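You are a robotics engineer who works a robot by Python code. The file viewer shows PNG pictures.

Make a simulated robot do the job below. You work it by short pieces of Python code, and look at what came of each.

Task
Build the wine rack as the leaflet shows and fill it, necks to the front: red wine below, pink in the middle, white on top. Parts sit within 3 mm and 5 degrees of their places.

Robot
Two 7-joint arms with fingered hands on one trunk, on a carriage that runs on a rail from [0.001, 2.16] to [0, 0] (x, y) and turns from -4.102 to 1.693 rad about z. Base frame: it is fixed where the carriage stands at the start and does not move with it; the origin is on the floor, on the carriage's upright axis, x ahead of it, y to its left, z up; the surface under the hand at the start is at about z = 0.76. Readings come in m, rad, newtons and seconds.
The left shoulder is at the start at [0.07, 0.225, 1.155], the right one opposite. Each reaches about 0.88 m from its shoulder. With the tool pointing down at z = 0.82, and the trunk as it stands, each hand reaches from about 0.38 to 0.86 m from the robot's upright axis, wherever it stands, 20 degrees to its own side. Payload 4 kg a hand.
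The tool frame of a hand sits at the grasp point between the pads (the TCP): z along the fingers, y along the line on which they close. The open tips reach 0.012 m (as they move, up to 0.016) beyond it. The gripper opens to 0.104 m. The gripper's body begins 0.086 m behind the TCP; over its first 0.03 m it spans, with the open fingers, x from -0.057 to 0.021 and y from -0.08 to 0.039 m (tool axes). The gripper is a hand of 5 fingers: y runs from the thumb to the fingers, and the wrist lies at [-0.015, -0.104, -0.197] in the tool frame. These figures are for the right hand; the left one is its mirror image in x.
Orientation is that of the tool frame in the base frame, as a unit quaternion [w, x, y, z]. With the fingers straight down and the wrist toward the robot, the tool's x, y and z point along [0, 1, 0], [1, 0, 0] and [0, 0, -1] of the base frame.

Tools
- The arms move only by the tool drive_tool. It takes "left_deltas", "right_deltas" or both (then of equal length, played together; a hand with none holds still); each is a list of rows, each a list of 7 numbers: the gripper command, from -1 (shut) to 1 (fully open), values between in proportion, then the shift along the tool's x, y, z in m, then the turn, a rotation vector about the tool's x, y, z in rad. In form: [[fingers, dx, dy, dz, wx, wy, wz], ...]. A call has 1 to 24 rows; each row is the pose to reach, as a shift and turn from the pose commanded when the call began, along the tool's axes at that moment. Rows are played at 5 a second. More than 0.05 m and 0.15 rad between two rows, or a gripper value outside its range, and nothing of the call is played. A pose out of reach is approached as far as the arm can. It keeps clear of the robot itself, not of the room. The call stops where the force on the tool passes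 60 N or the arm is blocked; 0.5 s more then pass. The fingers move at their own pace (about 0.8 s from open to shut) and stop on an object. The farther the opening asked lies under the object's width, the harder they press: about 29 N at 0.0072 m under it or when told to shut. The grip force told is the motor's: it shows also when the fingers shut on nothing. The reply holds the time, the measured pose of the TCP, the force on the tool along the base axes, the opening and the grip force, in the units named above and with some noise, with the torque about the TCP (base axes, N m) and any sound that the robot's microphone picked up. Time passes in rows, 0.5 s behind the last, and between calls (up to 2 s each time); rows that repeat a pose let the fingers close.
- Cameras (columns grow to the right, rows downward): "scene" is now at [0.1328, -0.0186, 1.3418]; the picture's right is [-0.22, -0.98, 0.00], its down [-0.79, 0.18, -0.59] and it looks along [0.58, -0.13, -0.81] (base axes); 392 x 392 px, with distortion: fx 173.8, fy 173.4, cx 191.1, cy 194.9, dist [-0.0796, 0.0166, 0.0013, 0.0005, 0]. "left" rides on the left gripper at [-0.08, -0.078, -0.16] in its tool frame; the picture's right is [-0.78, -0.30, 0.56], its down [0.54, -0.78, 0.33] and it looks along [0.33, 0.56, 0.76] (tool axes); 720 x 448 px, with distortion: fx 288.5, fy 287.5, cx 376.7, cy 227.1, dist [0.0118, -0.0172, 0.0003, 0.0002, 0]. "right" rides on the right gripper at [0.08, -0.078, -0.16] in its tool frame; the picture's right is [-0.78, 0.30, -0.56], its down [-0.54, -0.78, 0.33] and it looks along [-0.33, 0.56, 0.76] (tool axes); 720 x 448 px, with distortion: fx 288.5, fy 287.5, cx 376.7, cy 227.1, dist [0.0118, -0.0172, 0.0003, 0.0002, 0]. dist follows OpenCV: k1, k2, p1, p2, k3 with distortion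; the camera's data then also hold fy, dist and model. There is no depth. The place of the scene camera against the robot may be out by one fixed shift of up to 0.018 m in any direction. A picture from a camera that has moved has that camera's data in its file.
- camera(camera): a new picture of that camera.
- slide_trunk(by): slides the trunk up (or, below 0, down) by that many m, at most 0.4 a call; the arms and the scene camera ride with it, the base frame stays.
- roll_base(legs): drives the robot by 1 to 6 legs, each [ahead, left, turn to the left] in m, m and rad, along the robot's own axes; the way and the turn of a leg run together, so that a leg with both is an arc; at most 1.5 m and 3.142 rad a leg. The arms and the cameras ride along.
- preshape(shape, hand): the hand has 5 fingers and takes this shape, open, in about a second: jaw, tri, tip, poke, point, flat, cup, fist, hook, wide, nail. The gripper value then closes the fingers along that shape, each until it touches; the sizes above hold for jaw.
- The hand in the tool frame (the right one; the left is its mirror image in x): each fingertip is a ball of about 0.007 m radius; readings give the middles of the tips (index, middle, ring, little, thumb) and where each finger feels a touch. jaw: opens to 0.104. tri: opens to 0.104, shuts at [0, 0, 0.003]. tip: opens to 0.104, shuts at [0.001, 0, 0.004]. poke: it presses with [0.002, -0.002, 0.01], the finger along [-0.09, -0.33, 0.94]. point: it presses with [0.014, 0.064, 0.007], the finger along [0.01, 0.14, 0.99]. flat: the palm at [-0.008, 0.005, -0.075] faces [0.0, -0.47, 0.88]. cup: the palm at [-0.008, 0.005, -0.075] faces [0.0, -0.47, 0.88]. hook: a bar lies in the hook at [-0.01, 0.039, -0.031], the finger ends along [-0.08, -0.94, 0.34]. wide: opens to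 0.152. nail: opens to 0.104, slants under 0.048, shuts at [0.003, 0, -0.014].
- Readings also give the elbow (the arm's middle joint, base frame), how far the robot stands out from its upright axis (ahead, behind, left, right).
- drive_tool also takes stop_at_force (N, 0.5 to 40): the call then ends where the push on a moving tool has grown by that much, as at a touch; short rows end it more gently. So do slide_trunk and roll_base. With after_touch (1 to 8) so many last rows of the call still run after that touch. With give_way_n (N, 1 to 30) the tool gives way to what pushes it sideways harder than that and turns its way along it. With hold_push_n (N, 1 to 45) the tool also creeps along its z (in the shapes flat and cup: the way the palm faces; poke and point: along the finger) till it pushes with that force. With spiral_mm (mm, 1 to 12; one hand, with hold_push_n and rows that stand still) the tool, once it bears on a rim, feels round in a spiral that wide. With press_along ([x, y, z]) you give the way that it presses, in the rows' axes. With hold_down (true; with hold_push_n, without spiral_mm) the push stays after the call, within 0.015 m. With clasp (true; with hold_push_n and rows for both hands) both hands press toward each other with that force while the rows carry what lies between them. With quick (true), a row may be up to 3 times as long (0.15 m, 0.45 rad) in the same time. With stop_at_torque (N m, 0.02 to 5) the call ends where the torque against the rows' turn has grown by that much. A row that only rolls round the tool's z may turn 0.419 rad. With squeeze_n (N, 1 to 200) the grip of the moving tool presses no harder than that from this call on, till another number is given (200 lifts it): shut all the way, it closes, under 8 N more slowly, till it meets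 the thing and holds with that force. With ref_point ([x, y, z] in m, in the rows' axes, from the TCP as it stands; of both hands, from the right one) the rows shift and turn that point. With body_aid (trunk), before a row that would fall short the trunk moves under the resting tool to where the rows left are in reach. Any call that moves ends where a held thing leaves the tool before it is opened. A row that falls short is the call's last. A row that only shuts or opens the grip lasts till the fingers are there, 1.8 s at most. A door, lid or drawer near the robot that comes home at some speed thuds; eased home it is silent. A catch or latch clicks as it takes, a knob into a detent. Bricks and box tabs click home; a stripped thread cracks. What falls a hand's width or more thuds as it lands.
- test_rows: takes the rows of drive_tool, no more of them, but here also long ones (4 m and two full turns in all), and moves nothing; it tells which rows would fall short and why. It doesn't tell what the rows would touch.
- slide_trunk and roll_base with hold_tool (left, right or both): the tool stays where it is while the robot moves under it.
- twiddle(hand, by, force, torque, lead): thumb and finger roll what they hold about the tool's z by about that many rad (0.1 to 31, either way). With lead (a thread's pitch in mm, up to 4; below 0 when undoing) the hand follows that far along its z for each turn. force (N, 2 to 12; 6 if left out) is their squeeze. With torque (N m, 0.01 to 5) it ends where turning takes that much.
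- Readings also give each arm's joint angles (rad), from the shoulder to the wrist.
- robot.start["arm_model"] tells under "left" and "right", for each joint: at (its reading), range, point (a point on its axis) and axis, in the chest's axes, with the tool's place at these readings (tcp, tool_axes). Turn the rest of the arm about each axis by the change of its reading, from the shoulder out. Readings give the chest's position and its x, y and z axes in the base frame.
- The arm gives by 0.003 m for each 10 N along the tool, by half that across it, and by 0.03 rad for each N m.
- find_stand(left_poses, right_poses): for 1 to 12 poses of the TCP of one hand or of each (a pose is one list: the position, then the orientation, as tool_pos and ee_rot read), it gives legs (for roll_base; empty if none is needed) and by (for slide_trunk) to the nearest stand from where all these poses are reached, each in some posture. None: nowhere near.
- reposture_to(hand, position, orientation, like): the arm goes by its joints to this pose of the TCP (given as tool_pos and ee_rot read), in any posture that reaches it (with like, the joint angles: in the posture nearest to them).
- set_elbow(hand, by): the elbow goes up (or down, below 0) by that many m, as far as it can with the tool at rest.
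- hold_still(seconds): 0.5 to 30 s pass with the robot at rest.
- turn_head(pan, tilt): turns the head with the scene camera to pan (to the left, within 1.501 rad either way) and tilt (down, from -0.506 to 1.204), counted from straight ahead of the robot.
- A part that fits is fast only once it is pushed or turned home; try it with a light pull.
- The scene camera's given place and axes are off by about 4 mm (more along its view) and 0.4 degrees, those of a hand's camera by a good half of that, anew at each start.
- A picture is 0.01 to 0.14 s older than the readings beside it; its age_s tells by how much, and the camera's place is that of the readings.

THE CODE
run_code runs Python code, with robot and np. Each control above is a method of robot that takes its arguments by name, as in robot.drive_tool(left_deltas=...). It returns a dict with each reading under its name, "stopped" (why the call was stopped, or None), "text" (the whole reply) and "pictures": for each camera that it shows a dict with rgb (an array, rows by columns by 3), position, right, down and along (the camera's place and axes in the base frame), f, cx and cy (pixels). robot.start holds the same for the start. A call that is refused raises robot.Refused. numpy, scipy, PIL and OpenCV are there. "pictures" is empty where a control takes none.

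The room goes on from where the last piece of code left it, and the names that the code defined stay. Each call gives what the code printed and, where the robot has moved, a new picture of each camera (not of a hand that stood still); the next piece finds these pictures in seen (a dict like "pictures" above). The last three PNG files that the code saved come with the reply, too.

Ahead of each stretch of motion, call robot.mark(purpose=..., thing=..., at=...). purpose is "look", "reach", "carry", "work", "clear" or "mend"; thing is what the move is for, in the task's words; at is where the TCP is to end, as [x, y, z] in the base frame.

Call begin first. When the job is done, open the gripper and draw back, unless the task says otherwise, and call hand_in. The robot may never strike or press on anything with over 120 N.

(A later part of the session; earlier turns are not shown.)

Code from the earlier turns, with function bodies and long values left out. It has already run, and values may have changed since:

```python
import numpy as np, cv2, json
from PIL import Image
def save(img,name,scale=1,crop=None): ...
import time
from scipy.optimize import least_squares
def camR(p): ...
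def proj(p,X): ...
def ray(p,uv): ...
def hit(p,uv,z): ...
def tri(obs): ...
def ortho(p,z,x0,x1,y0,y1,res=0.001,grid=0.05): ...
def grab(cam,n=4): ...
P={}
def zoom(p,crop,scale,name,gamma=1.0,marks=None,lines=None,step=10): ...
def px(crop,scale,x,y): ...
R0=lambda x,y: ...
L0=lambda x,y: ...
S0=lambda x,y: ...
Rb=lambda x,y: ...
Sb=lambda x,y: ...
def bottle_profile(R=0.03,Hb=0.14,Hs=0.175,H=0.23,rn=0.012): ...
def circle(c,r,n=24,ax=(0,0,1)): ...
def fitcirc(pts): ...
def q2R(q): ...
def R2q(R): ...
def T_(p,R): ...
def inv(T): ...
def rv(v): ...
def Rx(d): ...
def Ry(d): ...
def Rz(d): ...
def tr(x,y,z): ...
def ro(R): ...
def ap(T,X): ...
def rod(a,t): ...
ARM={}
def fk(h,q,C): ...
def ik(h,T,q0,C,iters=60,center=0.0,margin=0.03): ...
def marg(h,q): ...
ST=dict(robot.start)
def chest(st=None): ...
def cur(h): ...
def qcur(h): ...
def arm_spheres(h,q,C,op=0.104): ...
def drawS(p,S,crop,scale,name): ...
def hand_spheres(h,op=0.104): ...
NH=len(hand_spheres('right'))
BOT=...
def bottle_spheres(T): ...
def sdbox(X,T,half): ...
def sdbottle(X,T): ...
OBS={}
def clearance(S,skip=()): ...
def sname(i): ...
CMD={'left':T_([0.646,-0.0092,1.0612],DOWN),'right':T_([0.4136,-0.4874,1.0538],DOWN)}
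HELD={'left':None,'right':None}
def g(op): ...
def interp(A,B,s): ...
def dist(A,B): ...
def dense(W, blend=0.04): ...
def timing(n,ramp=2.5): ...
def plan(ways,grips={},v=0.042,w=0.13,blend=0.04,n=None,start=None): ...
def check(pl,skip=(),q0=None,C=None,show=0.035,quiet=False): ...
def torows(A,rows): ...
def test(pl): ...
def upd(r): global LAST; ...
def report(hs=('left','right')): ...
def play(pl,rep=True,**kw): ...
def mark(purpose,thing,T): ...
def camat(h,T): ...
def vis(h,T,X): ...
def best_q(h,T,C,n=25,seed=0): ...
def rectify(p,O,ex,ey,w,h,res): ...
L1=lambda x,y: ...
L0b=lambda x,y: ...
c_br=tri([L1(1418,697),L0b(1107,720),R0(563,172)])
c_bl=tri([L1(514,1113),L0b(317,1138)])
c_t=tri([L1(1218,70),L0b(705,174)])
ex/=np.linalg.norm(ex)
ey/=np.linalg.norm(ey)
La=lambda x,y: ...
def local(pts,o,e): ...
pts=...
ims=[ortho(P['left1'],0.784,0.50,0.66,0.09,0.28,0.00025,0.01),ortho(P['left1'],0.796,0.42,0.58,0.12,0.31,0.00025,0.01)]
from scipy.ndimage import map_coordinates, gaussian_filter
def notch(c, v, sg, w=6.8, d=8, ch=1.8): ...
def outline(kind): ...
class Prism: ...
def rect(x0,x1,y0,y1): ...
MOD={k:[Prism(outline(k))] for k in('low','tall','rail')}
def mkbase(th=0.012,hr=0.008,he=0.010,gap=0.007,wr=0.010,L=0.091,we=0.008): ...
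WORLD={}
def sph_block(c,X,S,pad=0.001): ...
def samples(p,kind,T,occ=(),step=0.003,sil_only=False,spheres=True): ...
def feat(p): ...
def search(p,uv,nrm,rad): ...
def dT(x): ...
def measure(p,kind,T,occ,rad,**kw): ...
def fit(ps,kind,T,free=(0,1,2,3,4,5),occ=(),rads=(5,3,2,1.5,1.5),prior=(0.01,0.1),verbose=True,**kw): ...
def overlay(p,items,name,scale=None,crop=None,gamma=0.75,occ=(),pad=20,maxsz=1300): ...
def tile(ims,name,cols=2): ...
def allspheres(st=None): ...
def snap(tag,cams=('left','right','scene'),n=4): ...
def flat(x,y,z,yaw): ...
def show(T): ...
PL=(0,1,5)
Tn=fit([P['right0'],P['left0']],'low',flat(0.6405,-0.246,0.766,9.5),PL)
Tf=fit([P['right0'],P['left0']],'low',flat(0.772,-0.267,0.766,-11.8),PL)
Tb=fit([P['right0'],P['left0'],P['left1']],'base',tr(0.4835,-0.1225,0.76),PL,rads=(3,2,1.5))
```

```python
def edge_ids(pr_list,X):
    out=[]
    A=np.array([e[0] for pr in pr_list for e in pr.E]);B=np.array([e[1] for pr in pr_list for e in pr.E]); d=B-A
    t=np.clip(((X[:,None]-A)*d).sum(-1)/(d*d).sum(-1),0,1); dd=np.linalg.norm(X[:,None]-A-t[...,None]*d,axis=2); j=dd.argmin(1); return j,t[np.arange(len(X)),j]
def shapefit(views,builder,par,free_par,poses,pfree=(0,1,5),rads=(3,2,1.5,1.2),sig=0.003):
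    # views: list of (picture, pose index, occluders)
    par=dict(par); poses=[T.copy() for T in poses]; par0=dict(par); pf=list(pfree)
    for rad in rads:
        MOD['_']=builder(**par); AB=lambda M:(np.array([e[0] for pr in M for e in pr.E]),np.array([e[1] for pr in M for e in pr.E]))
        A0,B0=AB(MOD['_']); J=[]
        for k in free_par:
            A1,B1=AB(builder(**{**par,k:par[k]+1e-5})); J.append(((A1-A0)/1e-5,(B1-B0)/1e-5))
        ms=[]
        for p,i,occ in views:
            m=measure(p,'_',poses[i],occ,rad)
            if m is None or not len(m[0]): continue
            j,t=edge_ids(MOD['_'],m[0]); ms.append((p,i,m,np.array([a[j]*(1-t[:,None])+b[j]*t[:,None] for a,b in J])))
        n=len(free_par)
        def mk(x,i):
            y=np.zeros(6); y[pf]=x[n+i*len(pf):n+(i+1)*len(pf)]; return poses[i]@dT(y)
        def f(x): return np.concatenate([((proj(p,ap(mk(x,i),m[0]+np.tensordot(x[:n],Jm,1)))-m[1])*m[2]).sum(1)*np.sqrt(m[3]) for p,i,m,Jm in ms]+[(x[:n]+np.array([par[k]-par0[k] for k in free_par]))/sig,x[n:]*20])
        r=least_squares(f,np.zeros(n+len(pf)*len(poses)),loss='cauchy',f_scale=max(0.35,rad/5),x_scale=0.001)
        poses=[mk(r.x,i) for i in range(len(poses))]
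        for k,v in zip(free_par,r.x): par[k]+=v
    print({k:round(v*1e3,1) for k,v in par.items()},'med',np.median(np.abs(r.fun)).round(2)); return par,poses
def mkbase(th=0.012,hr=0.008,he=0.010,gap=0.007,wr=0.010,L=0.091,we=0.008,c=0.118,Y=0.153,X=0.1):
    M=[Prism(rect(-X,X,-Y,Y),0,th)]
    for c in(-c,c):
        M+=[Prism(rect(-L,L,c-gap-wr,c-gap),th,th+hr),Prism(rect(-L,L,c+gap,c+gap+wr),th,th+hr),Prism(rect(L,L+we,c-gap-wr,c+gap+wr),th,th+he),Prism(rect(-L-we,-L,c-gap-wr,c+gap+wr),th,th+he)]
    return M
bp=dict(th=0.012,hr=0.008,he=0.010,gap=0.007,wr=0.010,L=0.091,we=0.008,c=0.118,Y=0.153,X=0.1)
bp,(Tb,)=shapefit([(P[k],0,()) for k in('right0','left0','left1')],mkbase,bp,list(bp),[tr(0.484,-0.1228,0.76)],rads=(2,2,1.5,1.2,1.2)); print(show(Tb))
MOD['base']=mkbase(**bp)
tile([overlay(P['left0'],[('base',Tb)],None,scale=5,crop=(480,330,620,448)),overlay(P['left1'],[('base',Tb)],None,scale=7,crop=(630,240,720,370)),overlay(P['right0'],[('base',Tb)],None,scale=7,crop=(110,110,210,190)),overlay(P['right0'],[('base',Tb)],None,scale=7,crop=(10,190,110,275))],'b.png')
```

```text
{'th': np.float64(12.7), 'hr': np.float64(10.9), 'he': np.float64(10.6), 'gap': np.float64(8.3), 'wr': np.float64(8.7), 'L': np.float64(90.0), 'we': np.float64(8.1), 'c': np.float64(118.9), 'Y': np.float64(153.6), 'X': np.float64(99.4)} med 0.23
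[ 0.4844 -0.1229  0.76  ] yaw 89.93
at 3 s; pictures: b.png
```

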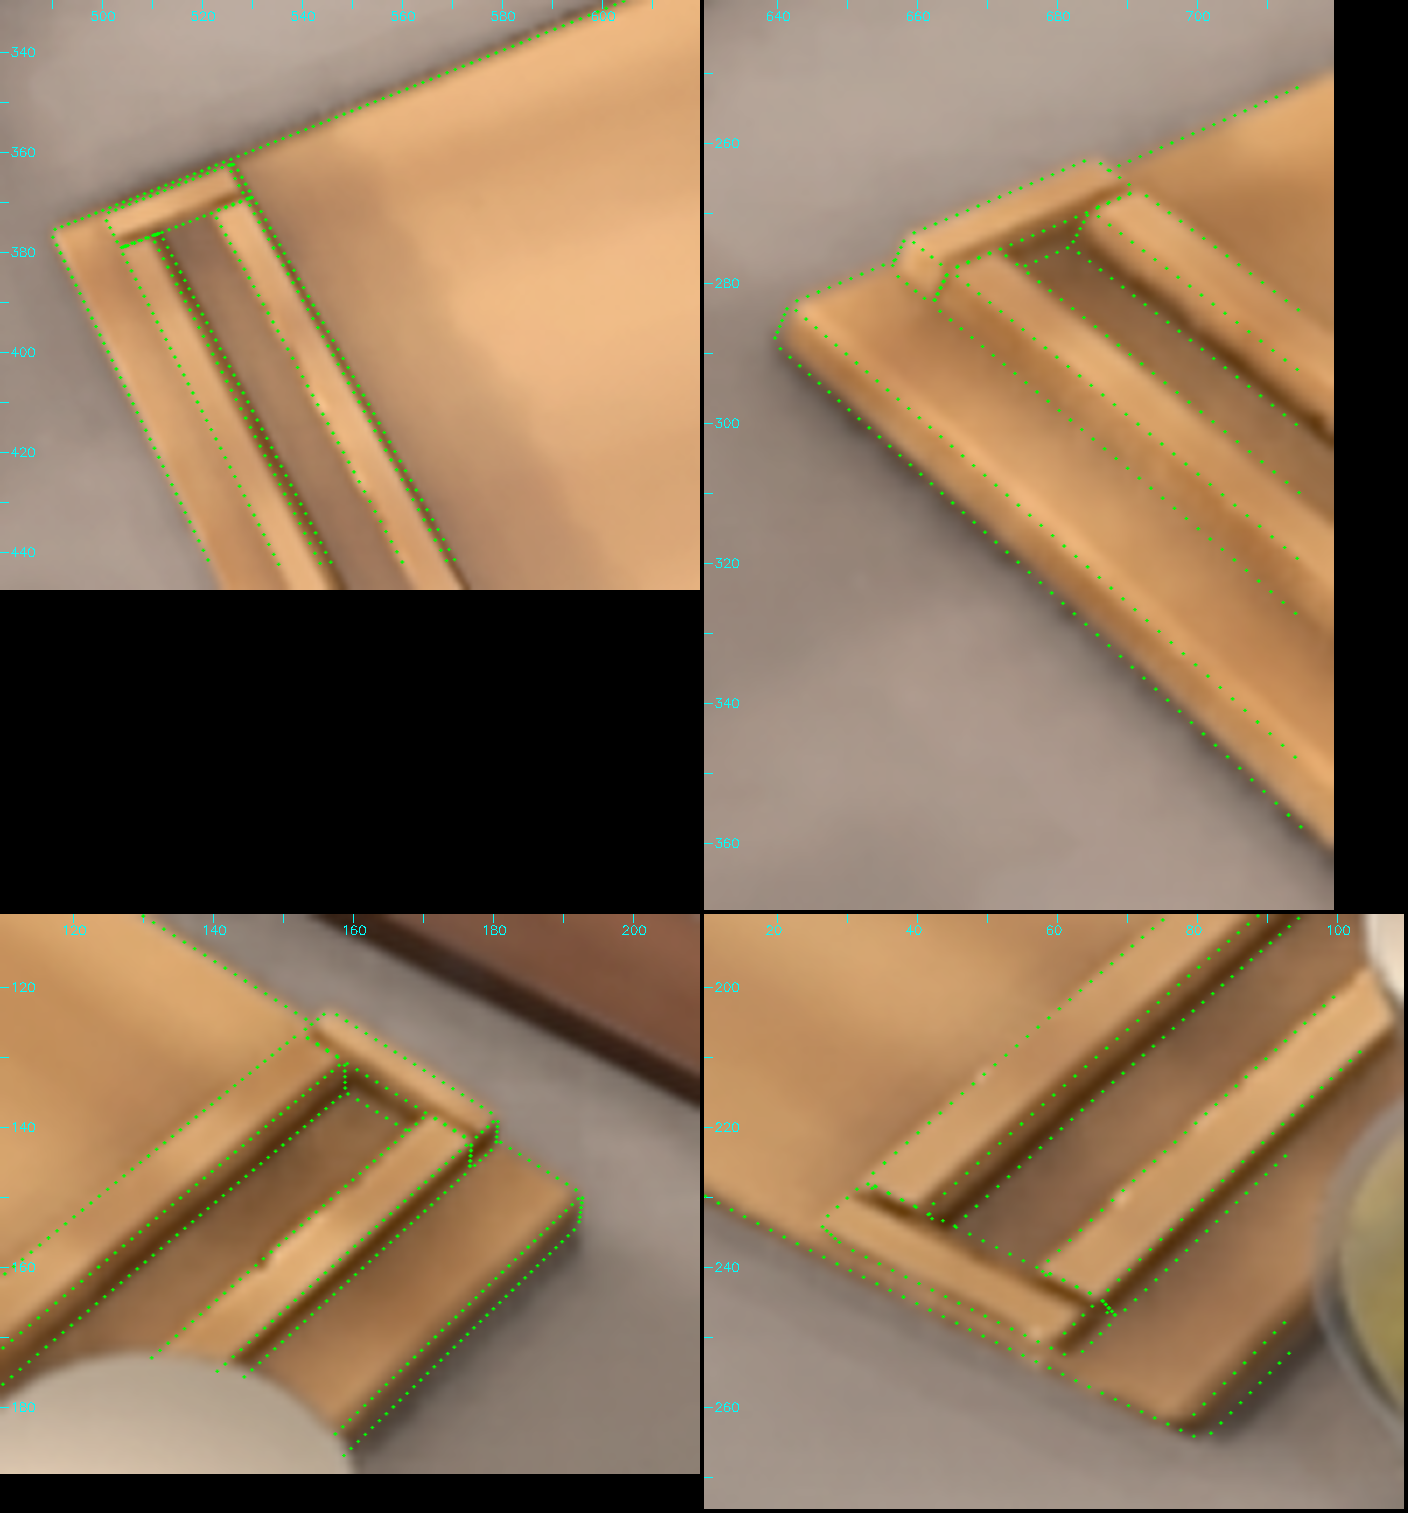

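```python
OBS['table']=('box',tr(0.597,-0.10,0.735),np.array([0.273,0.585,0.025]))
OBS['desk']=('box',tr(0.6,1.0,0.76),np.array([0.3,0.5,0.05]))
OBS['rails']=('box',tr(0.44,0.325,0.778),np.array([0.075,0.15,0.018]))
OBS['talls']=('box',tr(0.60,0.28,0.772),np.array([0.075,0.18,0.012]))
WORLD['base']=('base',Tb)
FLIP=np.diag([-1,1,-1.])
def Gpick(u,w=0.004,v=0): return T_([u,v,w],FLIP)                       # tool in part frame, across the width
RREC=np.array([[-1,0,0],[0,0,-1],[0,-1,0.]]).T                          # x=-u, y=-w, z=-v
def Grec(u,v): return T_([u,v,0],RREC)
def part_spheres(kind):
    L,H={'low':(0.09,0.02),'tall':(0.075,0.045),'rail':(0.144,0.021)}[kind]
    return np.array([(u,v,0,0.008) for u in np.linspace(-L+0.006,L-0.006,11) for v in(-H+0.006,0,H-0.006)])
def hold(h,kind,Tin):
    S=part_spheres(kind) if kind!='bottle' else bottle_spheres(np.eye(4)); HELD[h]=np.c_[ap(Tin,S[:,:3]),S[:,3]]
def HO(pos,yaw,pitch): return T_(pos,Rz(yaw)@Ry(-pitch)@Rz(-90))
def up(T,d): return tr(0,0,d)@T
def upright(x,y,z,yaw): return HO([x,y,z],yaw,90)
print(np.linalg.det(RREC), (upright(0,0,0,0)@Grec(0,0))[:3,:3].round(2))
gp=Gpick(0.011); gr=Grec(-0.046,0.006)
Tg=Tn@gp
st=dict(CMD)
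pl=plan({'right':[T_([0.58,-0.29,1.055],Tg[:3,:3]),up(Tg,0.1),Tg]},{'right':g(0.06)},blend=0.1); q=check(pl,show=0.06)
for pos,yaw,pit in[((0.56,-0.15,1.0),0,65),((0.56,-0.15,1.0),-15,65),((0.56,-0.12,0.98),0,55),((0.58,-0.15,0.98),-20,55),((0.58,-0.15,1.02),0,75),((0.58,-0.12,0.95),0,45),((0.58,-0.12,0.97),15,60)]:
    print('---',pos,yaw,pit); H=HO(pos,yaw,pit)
    p2=plan({'right':[up(Tg,0.1),H@gp],'left':[H@gr@tr(0,0,-0.08),H@gr]},start={'right':Tg,'left':CMD['left']},grips={'right':g(0.04),'left':g(0.04)}); q2=check(p2,q0=q,skip=('table',))
```

```text
1.0 [[-0.  1. -0.]
 [ 1.  0. -0.]
 [-0. -0. -1.]]
rows 15 self (0.33, 'upper', 'upper', 0)
  right margin 0.03 err 0.0604 0.147 q [-1.12  2.54  0.25  1.62 -0.58 -0.1   2.97] elbow [ 0.33 -0.41  1.26]
  near: [('r', 'p1', 0.004, 'fore', 14), ('r', 'base', 0.026, 'thumb.0', 14), ('r', 'w1', 0.028, 'fore', 14), ('r', 'table', 0.04, 'finger1.0', 14), ('r', 'w2', 0.048, 'thumb.0', 1), ('r', 'r1', 0.053, 'finger3.4', 14)]
--- (0.56, -0.15, 1.0) 0 65
rows 14 self (0.043, 'thumb.4', 'finger0.1', 13)
  right margin 0.03 err 0.0518 0.171 q [-1.12  2.54  0.47  2.33 -0.4  -1.73  2.4 ] elbow [ 0.34 -0.41  1.26]
  left margin 0.19 err 0.0000 0.000 q [ 1.53 -0.06 -1.26  1.13  1.2  -1.75  1.12] elbow [0.41 0.19 1.15]
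  near: [('r', 'p1', 0.005, 'fore', 0), ('r', 'base', 0.03, 'thumb.0', 0), ('r', 'w1', 0.033, 'fore', 0)]
--- (0.56, -0.15, 1.0) -15 65
rows 14 self (0.06, 'thumb.4', 'finger0.2', 12)
  right margin 0.03 err 0.0516 0.177 q [-1.12  2.54  0.61  2.37 -0.15 -1.85  2.3 ] elbow [ 0.34 -0.41  1.26]
  left margin 0.25 err 0.0000 0.000 q [ 1.54 -0.08 -1.25  1.05  1.22 -1.69  0.8 ] elbow [0.41 0.18 1.15]
  near: [('r', 'p1', 0.005, 'fore', 0), ('r', 'base', 0.03, 'thumb.0', 0), ('r', 'w1', 0.033, 'fore', 0)]
--- (0.56, -0.12, 0.98) 0 55
rows 13 self (0.048, 'thumb.4', 'finger0.1', 12)
  right margin 0.03 err 0.0522 0.182 q [-1.12  2.54  0.59  2.34 -0.21 -1.58  2.33] elbow [ 0.34 -0.41  1.26]
  left margin 0.17 err 0.0000 0.000 q [ 1.49 -0.03 -1.23  1.02  1.29 -1.8   1.01] elbow [0.41 0.2  1.13]
  near: [('r', 'p1', 0.005, 'fore', 0), ('r', 'base', 0.03, 'thumb.0', 0), ('r', 'w1', 0.033, 'fore', 0)]
--- (0.58, -0.15, 0.98) -20 55
rows 14 self (0.063, 'cam', 'finger0.3', 13)
  right margin 0.03 err 0.0528 0.213 q [-1.12  2.54  0.7   2.3   0.09 -1.73  2.29] elbow [ 0.34 -0.41  1.27]
  left margin 0.03 err 0.0126 0.031 q [ 1.66 -0.3  -1.57  0.48  1.62 -1.6   0.43] elbow [0.39 0.11 1.18]
  near: [('r', 'p1', 0.005, 'fore', 0), ('r', 'base', 0.03, 'thumb.0', 0), ('r', 'w1', 0.033, 'fore', 0)]
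--- (0.58, -0.15, 1.02) 0 75
rows 15 self (0.047, 'thumb.4', 'finger0.1', 14)
  right margin 0.03 err 0.0515 0.157 q [-1.12  2.54  0.46  2.26 -0.52 -1.77  2.41] elbow [ 0.33 -0.41  1.26]
  left margin 0.21 err 0.0000 0.000 q [ 1.56 -0.03 -1.27  1.22  1.09 -1.71  1.15] elbow [0.41 0.19 1.16]
  near: [('r', 'p1', 0.005, 'fore', 0), ('r', 'base', 0.03, 'thumb.0', 0), ('r', 'w1', 0.033, 'fore', 0)]
--- (0.58, -0.12, 0.95) 0 45
rows 13 self (0.048, 'thumb.3', 'finger0.1', 12)
  right margin 0.03 err 0.0533 0.178 q [-1.12  2.54  0.63  2.26 -0.06 -1.38  2.31] elbow [ 0.34 -0.41  1.26]
  left margin 0.13 err 0.0140 0.019 q [ 1.48 -0.21 -1.17  0.56  1.26 -1.81  0.74] elbow [0.4  0.14 1.13]
  near: [('r', 'p1', 0.005, 'fore', 0), ('r', 'base', 0.03, 'thumb.0', 0), ('r', 'w1', 0.032, 'fore', 0)]
--- (0.58, -0.12, 0.97) 15 60
rows 13 self (0.039, 'thumb.3', 'finger0.1', 12)
  right margin 0.03 err 0.0517 0.149 q [-1.12  2.54  0.42  2.21 -0.58 -1.42  2.52] elbow [ 0.33 -0.41  1.26]
  left margin 0.14 err 0.0000 0.000 q [ 1.46 -0.   -1.23  1.12  1.19 -1.8   1.31] elbow [0.41 0.21 1.12]
  near: [('r', 'p1', 0.005, 'fore', 0), ('r', 'base', 0.03, 'thumb.0', 0), ('r', 'w1', 0.031, 'fore', 8)]
at 3 s; pictures: none, as the robot has not moved
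```

```python
def sub1(a,p,q):
    p=p-a*(a@p);q=q-a*(a@q); return np.arctan2(a@np.cross(p,q),p@q)
def dec3(a1,a2,a3,R):
    p=a3;q=R@a3; d=a1@a2; al=(d*(a2@p)-a1@q)/(d*d-1); be=(d*(a1@q)-a2@p)/(d*d-1); n=np.cross(a1,a2); g2=(1-al*al-be*be-2*al*be*d)/(n@n); out=[]
    for sg in(1,-1):
        z=al*a1+be*a2+sg*np.sqrt(max(g2,0))*n; t2=sub1(a2,p,z); t1=sub1(a1,z,q); R3=(rod(a1,t1)@rod(a2,t2)).T@R; x=np.cross(a3,a2); out.append(np.array([t1,t2,sub1(a3,x,R3@x)]))
    return out
def frame2(a,b):
    a=a/np.linalg.norm(a); c=np.cross(a,b); c/=np.linalg.norm(c); return np.array([a,np.cross(c,a),c]).T
def aik(h,T,sw,C):
    # swivel 0 = elbow down, 90 = outward, 180 = up
    m=ARM[h]; Tl=inv(C)@T; S,E0,W0=m['pt'][1],m['pt'][3],m['pt'][5]; W=ap(Tl@inv(m['T']),W0); l1=np.linalg.norm(E0-S); l2=np.linalg.norm(W0-E0); d=np.linalg.norm(W-S)
    if d>=l1+l2-1e-4 or d<0.1: return []
    cur4=np.arccos((E0-S)@(W0-E0)/l1/l2); t4=np.arccos((d*d-l1*l1-l2*l2)/(2*l1*l2))-cur4; W1=E0+rod(m['ax'][3],t4)@(W0-E0)
    n=(W-S)/d; dn=np.array([0,0,-1.])-n*(-n[2]); dn/=np.linalg.norm(dn); ou=np.cross(n,dn)*(1 if h=='left' else -1); a=(l1*l1-l2*l2+d*d)/(2*d); s=np.radians(sw)
    E=S+a*n+np.sqrt(l1*l1-a*a)*(np.cos(s)*dn+np.sin(s)*ou); Rs=frame2(W-S,E-S)@frame2(W1-S,E0-S).T
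    Rw=(Rs@rod(m['ax'][3],t4)).T@Tl[:3,:3]@m['T'][:3,:3].T; out=[]; mid=m['rng'].mean(1)
    for s3 in dec3(*m['ax'][:3],Rs):
        for w3 in dec3(*m['ax'][4:],Rw):
            q=np.r_[s3,t4,w3]+m['at']; q=(q-mid+np.pi)%(2*np.pi)-np.pi+mid
            if marg(h,q).min()>0: out.append(q)
    return out
def swivel(h,q,C=None):
    _,pts,_=fk(h,q,np.eye(4)); S,E,W=pts[1],pts[3],pts[5]; n=(W-S)/np.linalg.norm(W-S); dn=np.array([0,0,-1.])+n*n[2]; dn/=np.linalg.norm(dn); ou=np.cross(n,dn)*(1 if h=='left' else -1)
    return np.degrees(np.arctan2((E-S)@ou,(E-S)@dn))
def postures(h,T,C=None,op=0.06,sws=range(-30,181,15),skip=('table','base'),allb=False):
    C=chest() if C is None else C
    for sw in sws:
        for q in aik(h,T,sw,C):
            if not allb and q[5]>0.3: continue
            cl=clearance(arm_spheres(h,q,C,op),skip); k=min(cl,key=lambda k:cl[k][0])
            print('   sw',sw,q.round(2),'m %.2f'%marg(h,q).min(),k,round(cl[k][0],3),sname(cl[k][1]))
print(swivel('right',qcur('right')),swivel('left',qcur('left')))
print('start');postures('right',CMD['right'],allb=True,sws=range(90,181,15))
print('near');postures('right',Tg)
print('far');postures('right',Tf@gp)
H=HO((0.54,-0.13,1.0),0,65)
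print('HO right');postures('right',H@gp)
print('HO left');postures('left',H@gr)
test(pl)
```

```text
149.25665032188274 73.80354750840175
start
   sw 90 [ 1.09  1.89 -0.9   2.05  1.65 -1.06  0.25] m 0.47 w2 0.055 thumb.0
   sw 90 [ 1.09  1.89 -0.9   2.05 -1.49  1.06 -2.89] m 0.11 w2 0.055 thumb.0
   sw 105 [ 0.69  2.04 -0.67  2.05  1.8  -0.84  0.21] m 0.47 w2 0.055 thumb.0
   sw 105 [ 0.69  2.04 -0.67  2.05 -1.34  0.84 -2.93] m 0.07 w2 0.055 thumb.0
   sw 120 [ 0.45  2.22 -0.61  2.05  2.01 -0.62  0.1 ] m 0.35 w2 0.055 thumb.0
   sw 135 [ 0.26  2.4  -0.62  2.05  2.37 -0.43 -0.17] m 0.17 w2 0.055 thumb.0
   sw 135 [ 0.26  2.4  -0.62  2.05 -0.78  0.43  2.97] m 0.03 w2 0.055 thumb.0
   sw 180 [ 2.92  0.25  2.31  2.05 -2.1  -0.56 -1.72] m 0.05 w2 0.055 thumb.0
   sw 180 [2.92 0.25 2.31 2.05 1.04 0.56 1.42] m 0.05 w2 0.055 thumb.0
near
   sw -30 [ 0.58 -0.26  0.53  1.5  -0.11 -1.36 -0.66] m 0.14 w1 0.028 fore
   sw -15 [ 0.51 -0.11  0.32  1.5   0.04 -1.37 -0.47] m 0.30 w1 0.005 fore
   sw 0 [ 0.47  0.06  0.12  1.5   0.19 -1.35 -0.29] m 0.46 w1 -0.018 fore
   sw 15 [ 0.47  0.23 -0.08  1.5   0.33 -1.3  -0.11] m 0.64 w1 -0.039 fore
   sw 30 [ 0.5   0.4  -0.28  1.5   0.46 -1.23  0.07] m 0.77 w1 -0.055 fore
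   sw 45 [ 0.58  0.56 -0.52  1.5   0.59 -1.14  0.24] m 0.87 w1 -0.063 fore
   sw 60 [ 0.7   0.7  -0.79  1.5   0.7  -1.03  0.41] m 0.98 w1 -0.05 fore
   sw 75 [ 0.9   0.8  -1.12  1.5   0.79 -0.91  0.57] m 1.02 w1 -0.038 fore
   sw 90 [ 1.14  0.85 -1.5   1.5   0.87 -0.77  0.74] m 1.02 w1 -0.028 fore
   sw 105 [ 1.4   0.83 -1.88  1.5   0.92 -0.63  0.91] m 0.68 w1 -0.011 fore
   sw 120 [ 1.61  0.74 -2.23  1.5   0.93 -0.48  1.12] m 0.33 w1 0.007 fore
   sw 135 [ 1.77  0.62 -2.53  1.5   0.85 -0.34  1.41] m 0.04 w1 0.021 fore
far
   sw -30 [ 0.94 -0.12  0.54  0.79 -0.45 -0.98 -0.08] m 0.28 wallx 0.041 finger0.2
   sw -15 [ 0.9  -0.04  0.29  0.79 -0.27 -1.01  0.04] m 0.37 w1 0.034 fore
   sw 0 [ 0.88  0.06  0.05  0.79 -0.09 -1.03  0.15] m 0.46 w1 0.013 fore
   sw 15 [ 0.89  0.16 -0.2   0.79  0.09 -1.03  0.27] m 0.56 w1 -0.009 fore
   sw 30 [ 0.92  0.25 -0.45  0.79  0.27 -1.01  0.39] m 0.65 w1 -0.03 fore
   sw 45 [ 0.98  0.33 -0.7   0.79  0.44 -0.98  0.51] m 0.73 w1 -0.049 fore
   sw 60 [ 1.06  0.39 -0.97  0.79  0.62 -0.93  0.62] m 0.75 w1 -0.054 fore
   sw 75 [ 1.15  0.44 -1.26  0.79  0.8  -0.86  0.72] m 0.75 w1 -0.033 fore
   sw 90 [ 1.26  0.45 -1.55  0.79  0.98 -0.78  0.81] m 0.75 w1 -0.01 fore
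   sw 105 [ 1.36  0.44 -1.84  0.79  1.17 -0.69  0.88] m 0.73 w1 0.009 fore
   sw 120 [ 1.46  0.4  -2.12  0.79  1.36 -0.59  0.93] m 0.45 w1 0.028 fore
   sw 135 [ 1.54  0.34 -2.39  0.79  1.59 -0.49  0.95] m 0.17 wallx 0.041 finger0.2
HO right
   sw -15 [-0.15 -0.2  -0.16  2.32 -0.21 -0.4  -0.05] m 0.19 w1 0.124 palm
   sw 0 [-0.1   0.03 -0.28  2.32 -0.59 -0.5   0.47] m 0.19 w1 0.124 palm
   sw 15 [-0.02  0.25 -0.41  2.32 -0.79 -0.66  0.82] m 0.19 w1 0.124 palm
   sw 30 [ 0.09  0.45 -0.57  2.32 -0.88 -0.84  1.06] m 0.19 w1 0.116 fore
   sw 45 [ 0.26  0.64 -0.77  2.32 -0.9  -1.03  1.25] m 0.19 w1 0.097 fore
   sw 60 [ 0.51  0.78 -1.05  2.32 -0.89 -1.23  1.42] m 0.19 w1 0.082 fore
   sw 75 [ 0.83  0.86 -1.41  2.32 -0.84 -1.41  1.59] m 0.19 w2 0.056 fore
   sw 90 [ 1.18  0.85 -1.8   2.32 -0.76 -1.59  1.76] m 0.19 w2 0.037 fore
   sw 105 [ 1.5   0.76 -2.14  2.32 -0.65 -1.75  1.95] m 0.19 w1 0.047 fore
   sw 120 [ 1.72  0.61 -2.41  2.32 -0.51 -1.88  2.16] m 0.12 w1 0.065 fore
HO left
   sw 60 [ 1.39 -0.03 -1.07  1.29  1.02 -1.91  1.12] m 0.10 leaf 0.163 finger2.2
   sw 75 [ 1.53  0.03 -1.28  1.29  1.25 -1.76  1.19] m 0.24 leaf 0.163 finger2.2
   sw 90 [ 1.68  0.06 -1.5   1.29  1.46 -1.61  1.23] m 0.40 leaf 0.163 finger2.2
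   sw 105 [ 1.83  0.05 -1.72  1.29  1.66 -1.44  1.23] m 0.46 leaf 0.163 finger2.2
   sw 120 [ 1.98  0.01 -1.94  1.29  1.87 -1.29  1.2 ] m 0.42 leaf 0.163 finger2.2
   sw 135 [ 2.12 -0.05 -2.15  1.29  2.11 -1.14  1.13] m 0.35 leaf 0.163 finger2.2
   sw 150 [ 2.24 -0.15 -2.35  1.29  2.37 -1.01  1.01] m 0.22 leaf 0.163 finger2.2
   sw 165 [ 2.34 -0.27 -2.54  1.29  2.66 -0.92  0.85] m 0.03 leaf 0.163 finger2.2
  test: right hand would fall short: row 5, 6, 7, 8, 9, 10, 11, 12, 13, 14, 15 (row 5: joint 2, 7 at its end (1 is at the shoulder); short by 0.032 m and 0.017 rad; another posture of the arm reaches the last pose; with body_aid the robot looks for a place from which the rows are in reach)
at 3 s; pictures: scene
```

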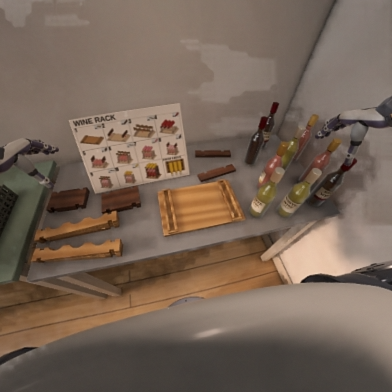

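```python
def Cst(y=0,hd=0,dz=0): return T_([0,y,1.155+dz],Rz(hd))
def swrange(h,T,C,op=0.06,minm=0.15,minc=0.025,skip=('table','base','rails','talls'),best=False):
    ok=[]
    for sw in range(-45,181,5):
        for q in aik(h,T,sw,C):
            if q[5]>0.3 or marg(h,q).min()<minm: continue
            S=arm_spheres(h,q,C,op)[35:]; c=min(v[0] for v in clearance(S,skip).values())
            if c>minc: ok.append((sw,c))
    if not ok: return '-'
    s=[o[0] for o in ok]; runs=np.split(np.array(s),np.where(np.diff(s)>5)[0]+1)
    return ','.join('%d..%d'%(r[0],r[-1]) for r in runs)+'(%.3f)'%max(o[1] for o in ok)
Z0=0.772
def side_pose(sg,z): return upright(0.4844,-0.1229+sg*0.119,z,-90)
SR=side_pose(-1,Z0+0.02); SL=side_pose(1,Z0+0.02)
print((SR@gr).round(3))
H=HO((0.54,-0.10,1.0),0,65)
for y,hd,dz in[(0,0,0.03),(0,0,0.06),(0,0,0.12),(0,0,0.2),(0.05,0,0.05),(0.08,0,0.03),(0.05,5,0.08),(0,10,0.12),(0.05,10,0.1)]:
    C=Cst(y,hd,dz); print((y,hd,dz),'near',swrange('right',Tn@gp,C),'far',swrange('right',Tf@gp,C),'HOr',swrange('right',H@gp,C),'HOl',swrange('left',H@gr,C),'SR',swrange('left',SR@gr,C),'SL',swrange('left',SL@gr,C))
```

```text
[[ 1.     0.    -0.     0.53 ]
 [ 0.    -1.     0.    -0.242]
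 [-0.    -0.    -1.     0.798]
 [ 0.     0.     0.     1.   ]]
(0, 0, 0.03) near - far -45..-10,115..135(0.046) HOr -20..105(0.161) HOl 65..150(0.250) SR 70..85(0.137) SL -10..125(0.144)
(0, 0, 0.06) near -30..-25(0.030) far -45..-10,105..135(0.046) HOr -20..105(0.161) HOl 60..145(0.250) SR - SL -10..125(0.144)
(0, 0, 0.12) near -30..-30(0.028) far - HOr -20..105(0.161) HOl 50..145(0.250) SR - SL -10..125(0.144)
(0, 0, 0.2) near -45..-35,130..135(0.031) far - HOr -25..105(0.161) HOl 10..140(0.250) SR - SL -15..115(0.144)
(0.05, 0, 0.05) near -35..-20(0.042) far -45..10,105..135(0.046) HOr -15..115(0.161) HOl 60..150(0.250) SR - SL -5..125(0.144)
(0.08, 0, 0.03) near -40..-15(0.051) far -45..20,105..135(0.046) HOr -15..115(0.161) HOl 60..145(0.250) SR - SL 0..125(0.144)
(0.05, 5, 0.08) near -45..-15(0.054) far -45..15,90..140(0.046) HOr -15..115(0.161) HOl 45..135(0.250) SR - SL 0..125(0.144)
(0, 10, 0.12) near -40..-20,125..130(0.044) far -45..0,85..140(0.046) HOr -20..100(0.161) HOl 40..135(0.250) SR - SL 0..120(0.144)
(0.05, 10, 0.1) near -45..-10,130..130(0.057) far -45..15,85..140(0.046) HOr -15..110(0.161) HOl - SR - SL 10..120(0.144)
at 3 s; pictures: none, as the robot has not moved
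```

```python
gp=Gpick(-0.011); gr=Grec(0.046,0.006)
SL2=upright(0.4844,-0.1229+0.119,Z0+0.02,90)
for y,hd,dz in[(0,-25,-0.05),(0,-30,-0.1),(0,-30,0),(0,-35,-0.05),(0,-40,0),(0,-45,0)]:
    C=Cst(y,hd,dz); print((y,hd,dz),'near',swrange('left',Tn@gp,C),'far',swrange('left',Tf@gp,C),'SR',swrange('right',SR@gr,C),'SL',swrange('right',SL@gr,C),'SL2',swrange('right',SL2@gr,C))
    for pos,yaw,pit in[((0.5,-0.12,1.0),0,70),((0.48,-0.15,1.0),-20,75),((0.46,-0.15,1.02),-30,80)]:
        H=HO(pos,yaw,pit); print('      HO',pos,yaw,pit,'l',swrange('left',H@gp,C),'r',swrange('right',H@gr,C))
```

```text
(0, -25, -0.05) near 5..135(0.057) far - SR 105..145(0.091) SL - SL2 45..120(0.070)
      HO (0.5, -0.12, 1.0) 0 70 l -15..45(0.136) r 65..155(0.191)
      HO (0.48, -0.15, 1.0) -20 75 l -20..75(0.178) r 75..155(0.165)
      HO (0.46, -0.15, 1.02) -30 80 l - r 85..160(0.186)
(0, -30, -0.1) near 0..135(0.057) far -25..135(0.062) SR 105..145(0.091) SL - SL2 -
      HO (0.5, -0.12, 1.0) 0 70 l - r 70..160(0.191)
      HO (0.48, -0.15, 1.0) -20 75 l - r 80..160(0.165)
      HO (0.46, -0.15, 1.02) -30 80 l - r 90..170(0.186)
(0, -30, 0) near -5..135(0.057) far -45..135(0.062) SR 95..135(0.091) SL - SL2 -
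      HO (0.5, -0.12, 1.0) 0 70 l -20..45(0.136) r 55..155(0.191)
      HO (0.48, -0.15, 1.0) -20 75 l -25..70(0.178) r 70..155(0.165)
      HO (0.46, -0.15, 1.02) -30 80 l -25..85(0.213) r 80..165(0.186)
(0, -35, -0.05) near -10..130(0.057) far -35..135(0.062) SR 100..130(0.086) SL - SL2 -
      HO (0.5, -0.12, 1.0) 0 70 l - r 60..150(0.191)
      HO (0.48, -0.15, 1.0) -20 75 l - r 70..165(0.165)
      HO (0.46, -0.15, 1.02) -30 80 l - r 80..170(0.186)
(0, -40, 0) near -15..130(0.057) far -45..135(0.062) SR 90..105(0.071) SL - SL2 -
      HO (0.5, -0.12, 1.0) 0 70 l -20..40(0.136) r 65..130(0.191)
      HO (0.48, -0.15, 1.0) -20 75 l - r 60..155(0.165)
      HO (0.46, -0.15, 1.02) -30 80 l - r 75..160(0.186)
(0, -45, 0) near -20..130(0.057) far -45..130(0.062) SR - SL - SL2 -
      HO (0.5, -0.12, 1.0) 0 70 l - r -
      HO (0.48, -0.15, 1.0) -20 75 l - r 55..140(0.165)
      HO (0.46, -0.15, 1.02) -30 80 l - r 70..150(0.186)
at 3 s; pictures: none, as the robot has not moved
```

```python
gp=Gpick(0.011); gr=Grec(-0.045,0.006)
def jcheck(h,qa,qb,C=None,op=0.104,n=30,skip=(),quiet=False):
    C=chest() if C is None else C; worst={}; path=[]
    for i,s in enumerate(np.linspace(0,1,n)):
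        q=qa*(1-s)+qb*s; S=arm_spheres(h,q,C,op); F=fk(h,q,C)[0]; path.append(F[:3,3])
        if HELD[h] is not None: S=np.vstack([S,np.c_[ap(F,HELD[h][:,:3]),HELD[h][:,3]]])
        for k,(d,j) in clearance(S,skip).items():
            if d<worst.get(k,(9,))[0]: worst[k]=(round(d,3),sname(j),i)
    w=sorted(worst.items(),key=lambda kv:kv[1][0])[:3]
    if not quiet: print('   ',w,'path',np.array(path)[[7,15,22]].round(2).tolist())
    return w[0][1][0]
Tg=Tf@gp
for pre in[T_([0.68,-0.25,1.06],Tg[:3,:3]),T_([0.74,-0.26,0.98],Tg[:3,:3])]:
  for sw in(-30,-15,0,110,125):
    for q in aik('right',pre,sw,chest()):
        print(pre[:3,3],sw,q.round(2)); jcheck('right',qcur('right'),q)
        pl=plan({'right':[up(Tg,0.1),Tg]},{'right':g(0.06)},start={'right':pre},blend=0.05); q2=check(pl,q0={'right':q},skip=('table',),show=0.05); print('   sw end',swivel('right',q2['right']))
```

```text
38 -0.35  1.09]
  near: [('r', 'w1', 0.01, 'fore', 9), ('r', 'p1', 0.041, 'fore', 9), ('r', 'wallx', 0.041, 'finger0.2', 7), ('r', 'leaf', 0.046, 'cam', 9)]
   sw end 105.81808392147416
[ 0.68 -0.25  1.06] 110 [ 2.07  0.69 -2.04  1.48 -1.73  1.1  -2.1 ]
    [('p1', (-0.034, 'finger0.0', 15)), ('r3', (-0.025, 'cam', 15)), ('w2', (0.01, 'palm', 12))] path [[0.41, -0.56, 0.98], [0.53, -0.45, 0.92], [0.62, -0.29, 0.96]]
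rows 10 self (0.33, 'upper', 'upper', 0)
  right margin 0.54 err 0.0000 0.000 q [ 1.4   0.43 -1.93  0.79 -1.91  0.66 -2.24] elbow [ 0.38 -0.35  1.09]
  near: [('r', 'w1', 0.016, 'fore', 9), ('r', 'wallx', 0.041, 'finger0.2', 7), ('r', 'p1', 0.044, 'fore', 9), ('r', 'leaf', 0.046, 'cam', 9)]
   sw end 110.16749794291344
[ 0.68 -0.25  1.06] 110 [-1.07  2.45  1.1   1.48  1.41 -1.1   1.04]
    [('w2', (0.057, 'thumb.0', 1)), ('p1', (0.07, 'finger0.0', 1)), ('wallx', (0.09, 'finger0.0', 22))] path [[0.58, -0.42, 1.11], [0.69, -0.35, 1.14], [0.72, -0.3, 1.11]]
rows 10 self (0.33, 'upper', 'upper', 0)
  right margin 0.03 err 0.1344 0.108 q [-1.12  2.54  0.43  1.51  1.03 -0.37  1.63] elbow [ 0.33 -0.41  1.26]
  near: [('r', 'r1', 0.025, 'finger3.3', 9)]
   sw end 141.99728316025983
[ 0.68 -0.25  1.06] 110 [-1.07  2.45  1.1   1.48 -1.73  1.1  -2.1 ]
    [('p1', (0.011, 'finger0.0', 9)), ('w2', (0.058, 'thumb.0', 0)), ('w1', (0.086, 'finger0.2', 8))] path [[0.51, -0.46, 1.06], [0.62, -0.34, 1.06], [0.65, -0.25, 1.06]]
rows 10 self (0.33, 'upper', 'upper', 0)
  right margin 0.03 err 0.1344 0.108 q [-1.12  2.54  0.43  1.51 -2.11  0.37 -1.51] elbow [ 0.33 -0.41  1.26]
  near: [('r', 'r1', 0.025, 'finger3.3', 9)]
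   sw end 142.00893595886114
[ 0.68 -0.25  1.06] 125 [ 2.25  0.59 -2.34  1.48  1.59 -0.92  1.06]
    [('r1', (-0.03, 'finger2.0', 19)), ('w3', (-0.025, 'finger0.3', 15)), ('p2', (-0.015, 'finger3.4', 13))] path [[0.46, -0.58, 1.02], [0.59, -0.49, 0.92], [0.67, -0.32, 0.94]]
rows 10 self (0.33, 'upper', 'upper', 0)
  right margin 0.27 err 0.0000 0.000 q [ 1.41  0.43 -1.98  0.78  1.26 -0.64  0.91] elbow [ 0.38 -0.35  1.1 ]
  near: [('r', 'w1', 0.019, 'fore', 9), ('r', 'wallx', 0.041, 'finger0.2', 7), ('r', 'p1', 0.046, 'fore', 9), ('r', 'leaf', 0.046, 'cam', 9)]
   sw end 112.46494752746023
[ 0.68 -0.25  1.06] 125 [ 2.25  0.59 -2.34  1.48 -1.55  0.92 -2.08]
    [('p1', (-0.026, 'wrist', 18)), ('r3', (-0.016, 'thumb.0', 9)), ('w2', (0.001, 'palm', 12))] path [[0.4, -0.56, 0.97], [0.54, -0.43, 0.9], [0.63, -0.25, 0.95]]
rows 10 self (0.33, 'upper', 'upper', 0)
  right margin 0.26 err 0.0000 0.000 q [ 1.44  0.42 -2.04  0.79 -1.83  0.62 -2.22] elbow [ 0.38 -0.35  1.1 ]
  near: [('r', 'w1', 0.023, 'fore', 9), ('r', 'wallx', 0.041, 'finger0.2', 7), ('r', 'leaf', 0.046, 'cam', 9), ('r', 'p1', 0.048, 'fore', 9)]
   sw end 115.84732629428785
[ 0.68 -0.25  1.06] 125 [-0.89  2.55  0.8   1.48  1.59 -0.92  1.06]
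    [('w2', (0.058, 'thumb.0', 0)), ('p1', (0.072, 'finger0.0', 1)), ('w3', (0.098, 'finger2.0', 2))] path [[0.56, -0.44, 1.11], [0.67, -0.38, 1.14], [0.71, -0.33, 1.11]]
rows 10 self (0.33, 'upper', 'upper', 0)
  right margin 0.03 err 0.1344 0.108 q [-1.12  2.54  0.43  1.51  1.03 -0.37  1.63] elbow [ 0.33 -0.41  1.26]
  near: [('r', 'r1', 0.025, 'finger3.3', 9)]
   sw end 141.99728316025502
[ 0.68 -0.25  1.06] 125 [-0.89  2.55  0.8   1.48 -1.55  0.92 -2.08]
    [('p1', (0.024, 'finger0.0', 9)), ('w2', (0.058, 'thumb.0', 0)), ('r1', (0.065, 'finger0.0', 18))] path [[0.5, -0.48, 1.07], [0.62, -0.38, 1.08], [0.66, -0.28, 1.07]]
rows 10 self (0.33, 'upper', 'upper', 0)
  right margin 0.03 err 0.1344 0.108 q [-1.12  2.54  0.43  1.51 -2.11  0.37 -1.51] elbow [ 0.33 -0.41  1.26]
  near: [('r', 'r1', 0.025, 'finger3.3', 9)]
   sw end 142.00893595886743
[ 0.74 -0.26  0.98] -30 [ 1.09 -0.24  0.47  1.21 -0.52 -1.51 -0.17]
    [('w1', (-0.04, 'fore', 24)), ('wally', (-0.024, 'finger2.0', 19)), ('w2', (-0.019, 'fore', 21))] path [[0.59, -0.51, 1.18], [0.63, -0.64, 1.26], [0.69, -0.61, 1.1]]
rows 8 self (0.321, 'upper', 'upper', 0)
  right margin 0.18 err 0.0000 0.000 q [ 0.92 -0.09  0.43  0.78 -0.37 -1.   -0.03] elbow [ 0.35 -0.2   0.96]
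  near: [('r', 'wallx', 0.041, 'finger0.2', 5), ('r', 'w1', 0.045, 'fore', 7), ('r', 'leaf', 0.046, 'cam', 7)]
   sw end -23.237671254585354
[ 0.74 -0.26  0.98] -30 [ 1.09 -0.24  0.47  1.21  2.62  1.51  2.98]
    [('wally', (-0.051, 'finger0.0', 21)), ('w1', (-0.04, 'fore', 24)), ('w2', (-0.019, 'fore', 21))] path [[0.51, -0.35, 1.24], [0.43, -0.55, 1.43], [0.53, -0.68, 1.17]]
rows 8 self (0.317, 'upper', 'upper', 1)
  right margin 0.06 err 0.0000 0.000 q [ 1.05 -0.24  0.96  0.79  2.4   0.88  2.89] elbow [ 0.37 -0.16  1.  ]
  near: [('r', 'wallx', 0.041, 'finger0.2', 5), ('r', 'leaf', 0.046, 'cam', 7)]
   sw end -54.56666067378306
[ 0.74 -0.26  0.98] -15 [ 1.04 -0.1   0.24  1.21 -0.31 -1.57 -0.02]
    [('w1', (-0.04, 'fore', 25)), ('w2', (-0.022, 'fore', 22)), ('r1', (-0.009, 'thumb.0', 25))] path [[0.58, -0.52, 1.15], [0.65, -0.63, 1.21], [0.71, -0.58, 1.07]]
rows 8 self (0.329, 'upper', 'upper', 0)
  right margin 0.31 err 0.0000 0.000 q [ 0.89 -0.01  0.21  0.78 -0.21 -1.02  0.07] elbow [ 0.35 -0.23  0.96]
  near: [('r', 'w1', 0.027, 'fore', 7), ('r', 'wallx', 0.041, 'finger0.2', 5), ('r', 'leaf', 0.046, 'cam', 7)]
   sw end -10.169804546398652
[ 0.74 -0.26  0.98] 0 [ 1.02  0.04  0.03  1.21 -0.1  -1.6   0.13]
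    [('w1', (-0.043, 'fore', 26)), ('w2', (-0.023, 'fore', 22)), ('r1', (-0.009, 'thumb.1', 25))] path [[0.58, -0.54, 1.13], [0.65, -0.62, 1.16], [0.72, -0.56, 1.05]]
rows 8 self (0.33, 'upper', 'upper', 0)
  right margin 0.44 err 0.0000 0.000 q [ 0.89  0.08 -0.01  0.78 -0.05 -1.03  0.18] elbow [ 0.35 -0.25  0.96]
  near: [('r', 'w1', 0.008, 'fore', 7), ('r', 'wallx', 0.041, 'finger0.2', 5), ('r', 'leaf', 0.046, 'cam', 7)]
   sw end 3.3811763127091794
[ 0.74 -0.26  0.98] 110 [ 1.84  0.59 -2.    1.21  1.36 -0.97  0.96]
    [('p2', (-0.03, 'palm', 15)), ('r1', (-0.025, 'palm', 23)), ('w3', (-0.023, 'palm', 19))] path [[0.47, -0.6, 1.03], [0.58, -0.57, 0.9], [0.69, -0.41, 0.88]]
rows 8 self (0.33, 'upper', 'upper', 0)
  right margin 0.59 err 0.0000 0.000 q [ 1.37  0.44 -1.85  0.78  1.17 -0.69  0.88] elbow [ 0.38 -0.35  1.09]
  near: [('r', 'w1', 0.01, 'fore', 7), ('r', 'p1', 0.041, 'fore', 7), ('r', 'wallx', 0.041, 'finger0.2', 5), ('r', 'leaf', 0.046, 'cam', 7)]
   sw end 105.57222909666442
[ 0.74 -0.26  0.98] 110 [ 1.84  0.59 -2.    1.21 -1.78  0.97 -2.18]
    [('p1', (-0.043, 'palm', 19)), ('r3', (-0.023, 'thumb.3', 10)), ('p2', (-0.015, 'thumb.0', 12))] path [[0.41, -0.59, 0.97], [0.54, -0.5, 0.87], [0.66, -0.33, 0.88]]
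rows 8 self (0.33, 'upper', 'upper', 0)
  right margin 0.58 err 0.0000 0.000 q [ 1.4   0.43 -1.92  0.79 -1.92  0.66 -2.24] elbow [ 0.38 -0.35  1.09]
  near: [('r', 'w1', 0.015, 'fore', 7), ('r', 'wallx', 0.041, 'finger0.2', 5), ('r', 'p1', 0.044, 'fore', 7), ('r', 'leaf', 0.046, 'cam', 7)]
   sw end 109.71518032096887
[ 0.74 -0.26  0.98] 125 [ 1.99  0.52 -2.29  1.21  1.56 -0.82  0.98]
    [('w3', (-0.043, 'palm', 18)), ('r1', (-0.034, 'finger2.4', 22)), ('p2', (-0.033, 'palm', 13))] path [[0.46, -0.6, 1.01], [0.58, -0.53, 0.87], [0.69, -0.36, 0.85]]
rows 8 self (0.33, 'upper', 'upper', 0)
  right margin 0.32 err 0.0000 0.000 q [ 1.42  0.42 -2.    0.78  1.28 -0.63  0.91] elbow [ 0.38 -0.35  1.1 ]
  near: [('r', 'w1', 0.02, 'fore', 7), ('r', 'wallx', 0.041, 'finger0.2', 5), ('r', 'leaf', 0.046, 'cam', 7), ('r', 'p1', 0.047, 'fore', 7)]
   sw end 113.69539946669924
[ 0.74 -0.26  0.98] 125 [ 1.99  0.52 -2.29  1.21 -1.59  0.82 -2.16]
    [('p1', (-0.048, 'palm', 18)), ('r3', (-0.044, 'cam', 15)), ('p2', (-0.011, 'thumb.0', 12))] path [[0.41, -0.59, 0.95], [0.55, -0.48, 0.85], [0.66, -0.3, 0.86]]
rows 8 self (0.33, 'upper', 'upper', 0)
  right margin 0.31 err 0.0000 0.000 q [ 1.44  0.41 -2.06  0.79 -1.82  0.61 -2.22] elbow [ 0.39 -0.35  1.1 ]
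  near: [('r', 'w1', 0.024, 'fore', 7), ('r', 'wallx', 0.041, 'finger0.2', 5), ('r', 'leaf', 0.046, 'cam', 7), ('r', 'p1', 0.049, 'fore', 7)]
   sw end 116.7661080911723
at 3 s; pictures: none, as the robot has not moved
```

```python
def Gbot(h,az,al,zb=0.098,deep=0.0):
    a=np.radians(al); z=np.array([np.cos(a),0,-np.sin(a)]); x=np.array([np.sin(a),0,np.cos(a)])*(1 if h=='right' else -1)
    return ro(Rz(az))@T_([deep,0,zb],np.array([x,np.cross(z,x),z]).T)
def evalpose(h,Ts,C,skip,op=0.08,sws=range(-30,151,15)):
    hs=hand_spheres(h,op); hc=min(min(v[0] for v in clearance(np.c_[ap(T,hs[:,:3]),hs[:,3]],skip).values()) for T in Ts)
    if hc<0.004: return hc,[]
    out=[]
    for sw in sws:
        sc=[]
        for T in Ts:
            qs=[q for q in aik(h,T,sw,C) if marg(h,q).min()>0.12 and abs(q[6])<2.4]
            if not qs: break
            sc.append(min(v[0] for v in clearance(arm_spheres(h,qs[0],C,op)[35:],skip).values()))
        else:
            if min(sc)>0.015: out.append((sw,round(min(sc),3)))
    return hc,out
t0=time.time()
gone=[]
for b in('r1','r2','r3'):
    gone.append(b)
    for h,y,hd,dz in(('right',0,0,0),('right',0.1,0,0),('right',0,-20,0),('right',0,20,0),('left',0,-45,0)):
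        for al in(30,45):
            s=[]
            for az in range(-100,61,15):
                T=tr(*BOT[b],0.76)@Gbot(h,az,al); hc,o=evalpose(h,[T,up(T,0.12),up(T,0.25)],Cst(y,hd,dz),gone)
                if o: s.append('%d[h%.3f sw%d..%d %.3f]'%(az,hc,o[0][0],o[-1][0],max(x[1] for x in o)))
            if s: print(b,h,y,hd,'al',al,' '.join(s))
print(time.time()-t0)
```

```text
r1 right 0 0 al 30 -55[h0.046 sw-30..135 0.072] -40[h0.035 sw-15..120 0.044] -25[h0.023 sw-15..-15 0.024]
r1 right 0 0 al 45 -55[h0.045 sw-30..135 0.064] -40[h0.036 sw-30..120 0.069] -25[h0.028 sw-30..120 0.053] -10[h0.020 sw-30..120 0.027]
r1 right 0.1 0 al 30 -55[h0.046 sw-30..120 0.079] -40[h0.035 sw-30..120 0.090] -25[h0.023 sw-30..0 0.058] -10[h0.012 sw-30..-30 0.022]
r1 right 0.1 0 al 45 -55[h0.045 sw-30..120 0.095] -40[h0.036 sw-30..120 0.097] -25[h0.028 sw-30..120 0.070] -10[h0.020 sw-30..-15 0.040]
r1 right 0 -20 al 30 -40[h0.035 sw15..135 0.022]
r1 right 0 -20 al 45 -25[h0.028 sw135..135 0.027] -10[h0.020 sw135..135 0.017]
r1 right 0 20 al 30 -70[h0.059 sw-30..-30 0.059] -55[h0.046 sw-30..-15 0.066] -40[h0.035 sw-30..0 0.051] -25[h0.023 sw-30..120 0.047] -10[h0.012 sw-30..-30 0.022]
r1 right 0 20 al 45 -55[h0.045 sw-30..-30 0.085] -40[h0.036 sw-30..120 0.062] -25[h0.028 sw-30..120 0.054] -10[h0.020 sw-30..135 0.040]
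r1 left 0 -45 al 30 -100[h0.062 sw-30..75 0.110] -85[h0.062 sw-15..60 0.077] -70[h0.042 sw-15..45 0.042]
r1 left 0 -45 al 45 -100[h0.071 sw-30..120 0.083] -85[h0.061 sw-15..120 0.061] -70[h0.033 sw0..135 0.032]
r2 right 0 20 al 30 -40[h0.046 sw-30..-15 0.041] -25[h0.050 sw-30..-30 0.024]
r2 right 0 20 al 45 -40[h0.046 sw-30..105 0.029] -25[h0.054 sw-30..-30 0.033] -10[h0.044 sw-30..-30 0.015]
r3 right 0 0 al 30 -25[h0.019 sw-15..45 0.019] -10[h0.020 sw-30..60 0.056] 5[h0.011 sw-30..75 0.090]
r3 right 0 0 al 45 -10[h0.019 sw45..75 0.048] 5[h0.011 sw30..90 0.067]
r3 right 0.1 0 al 30 -25[h0.019 sw-30..45 0.019] -10[h0.020 sw-30..60 0.056] 5[h0.011 sw-30..150 0.090]
r3 right 0.1 0 al 45 -10[h0.019 sw-30..75 0.048] 5[h0.011 sw-30..90 0.067]
r3 right 0 -20 al 30 -25[h0.019 sw-15..45 0.019] -10[h0.020 sw-15..45 0.056] 5[h0.011 sw-30..60 0.090]
r3 right 0 -20 al 45 -10[h0.019 sw-15..60 0.048] 5[h0.011 sw-30..75 0.067]
r3 right 0 20 al 30 -25[h0.019 sw0..45 0.019] -10[h0.020 sw-15..45 0.056] 5[h0.011 sw-15..45 0.090]
r3 right 0 20 al 45 -10[h0.019 sw30..45 0.047] 5[h0.011 sw15..45 0.067]
r3 left 0 -45 al 45 -85[h0.009 sw45..120 0.022]
14.282399415969849
at 3 s; pictures: none, as the robot has not moved
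```

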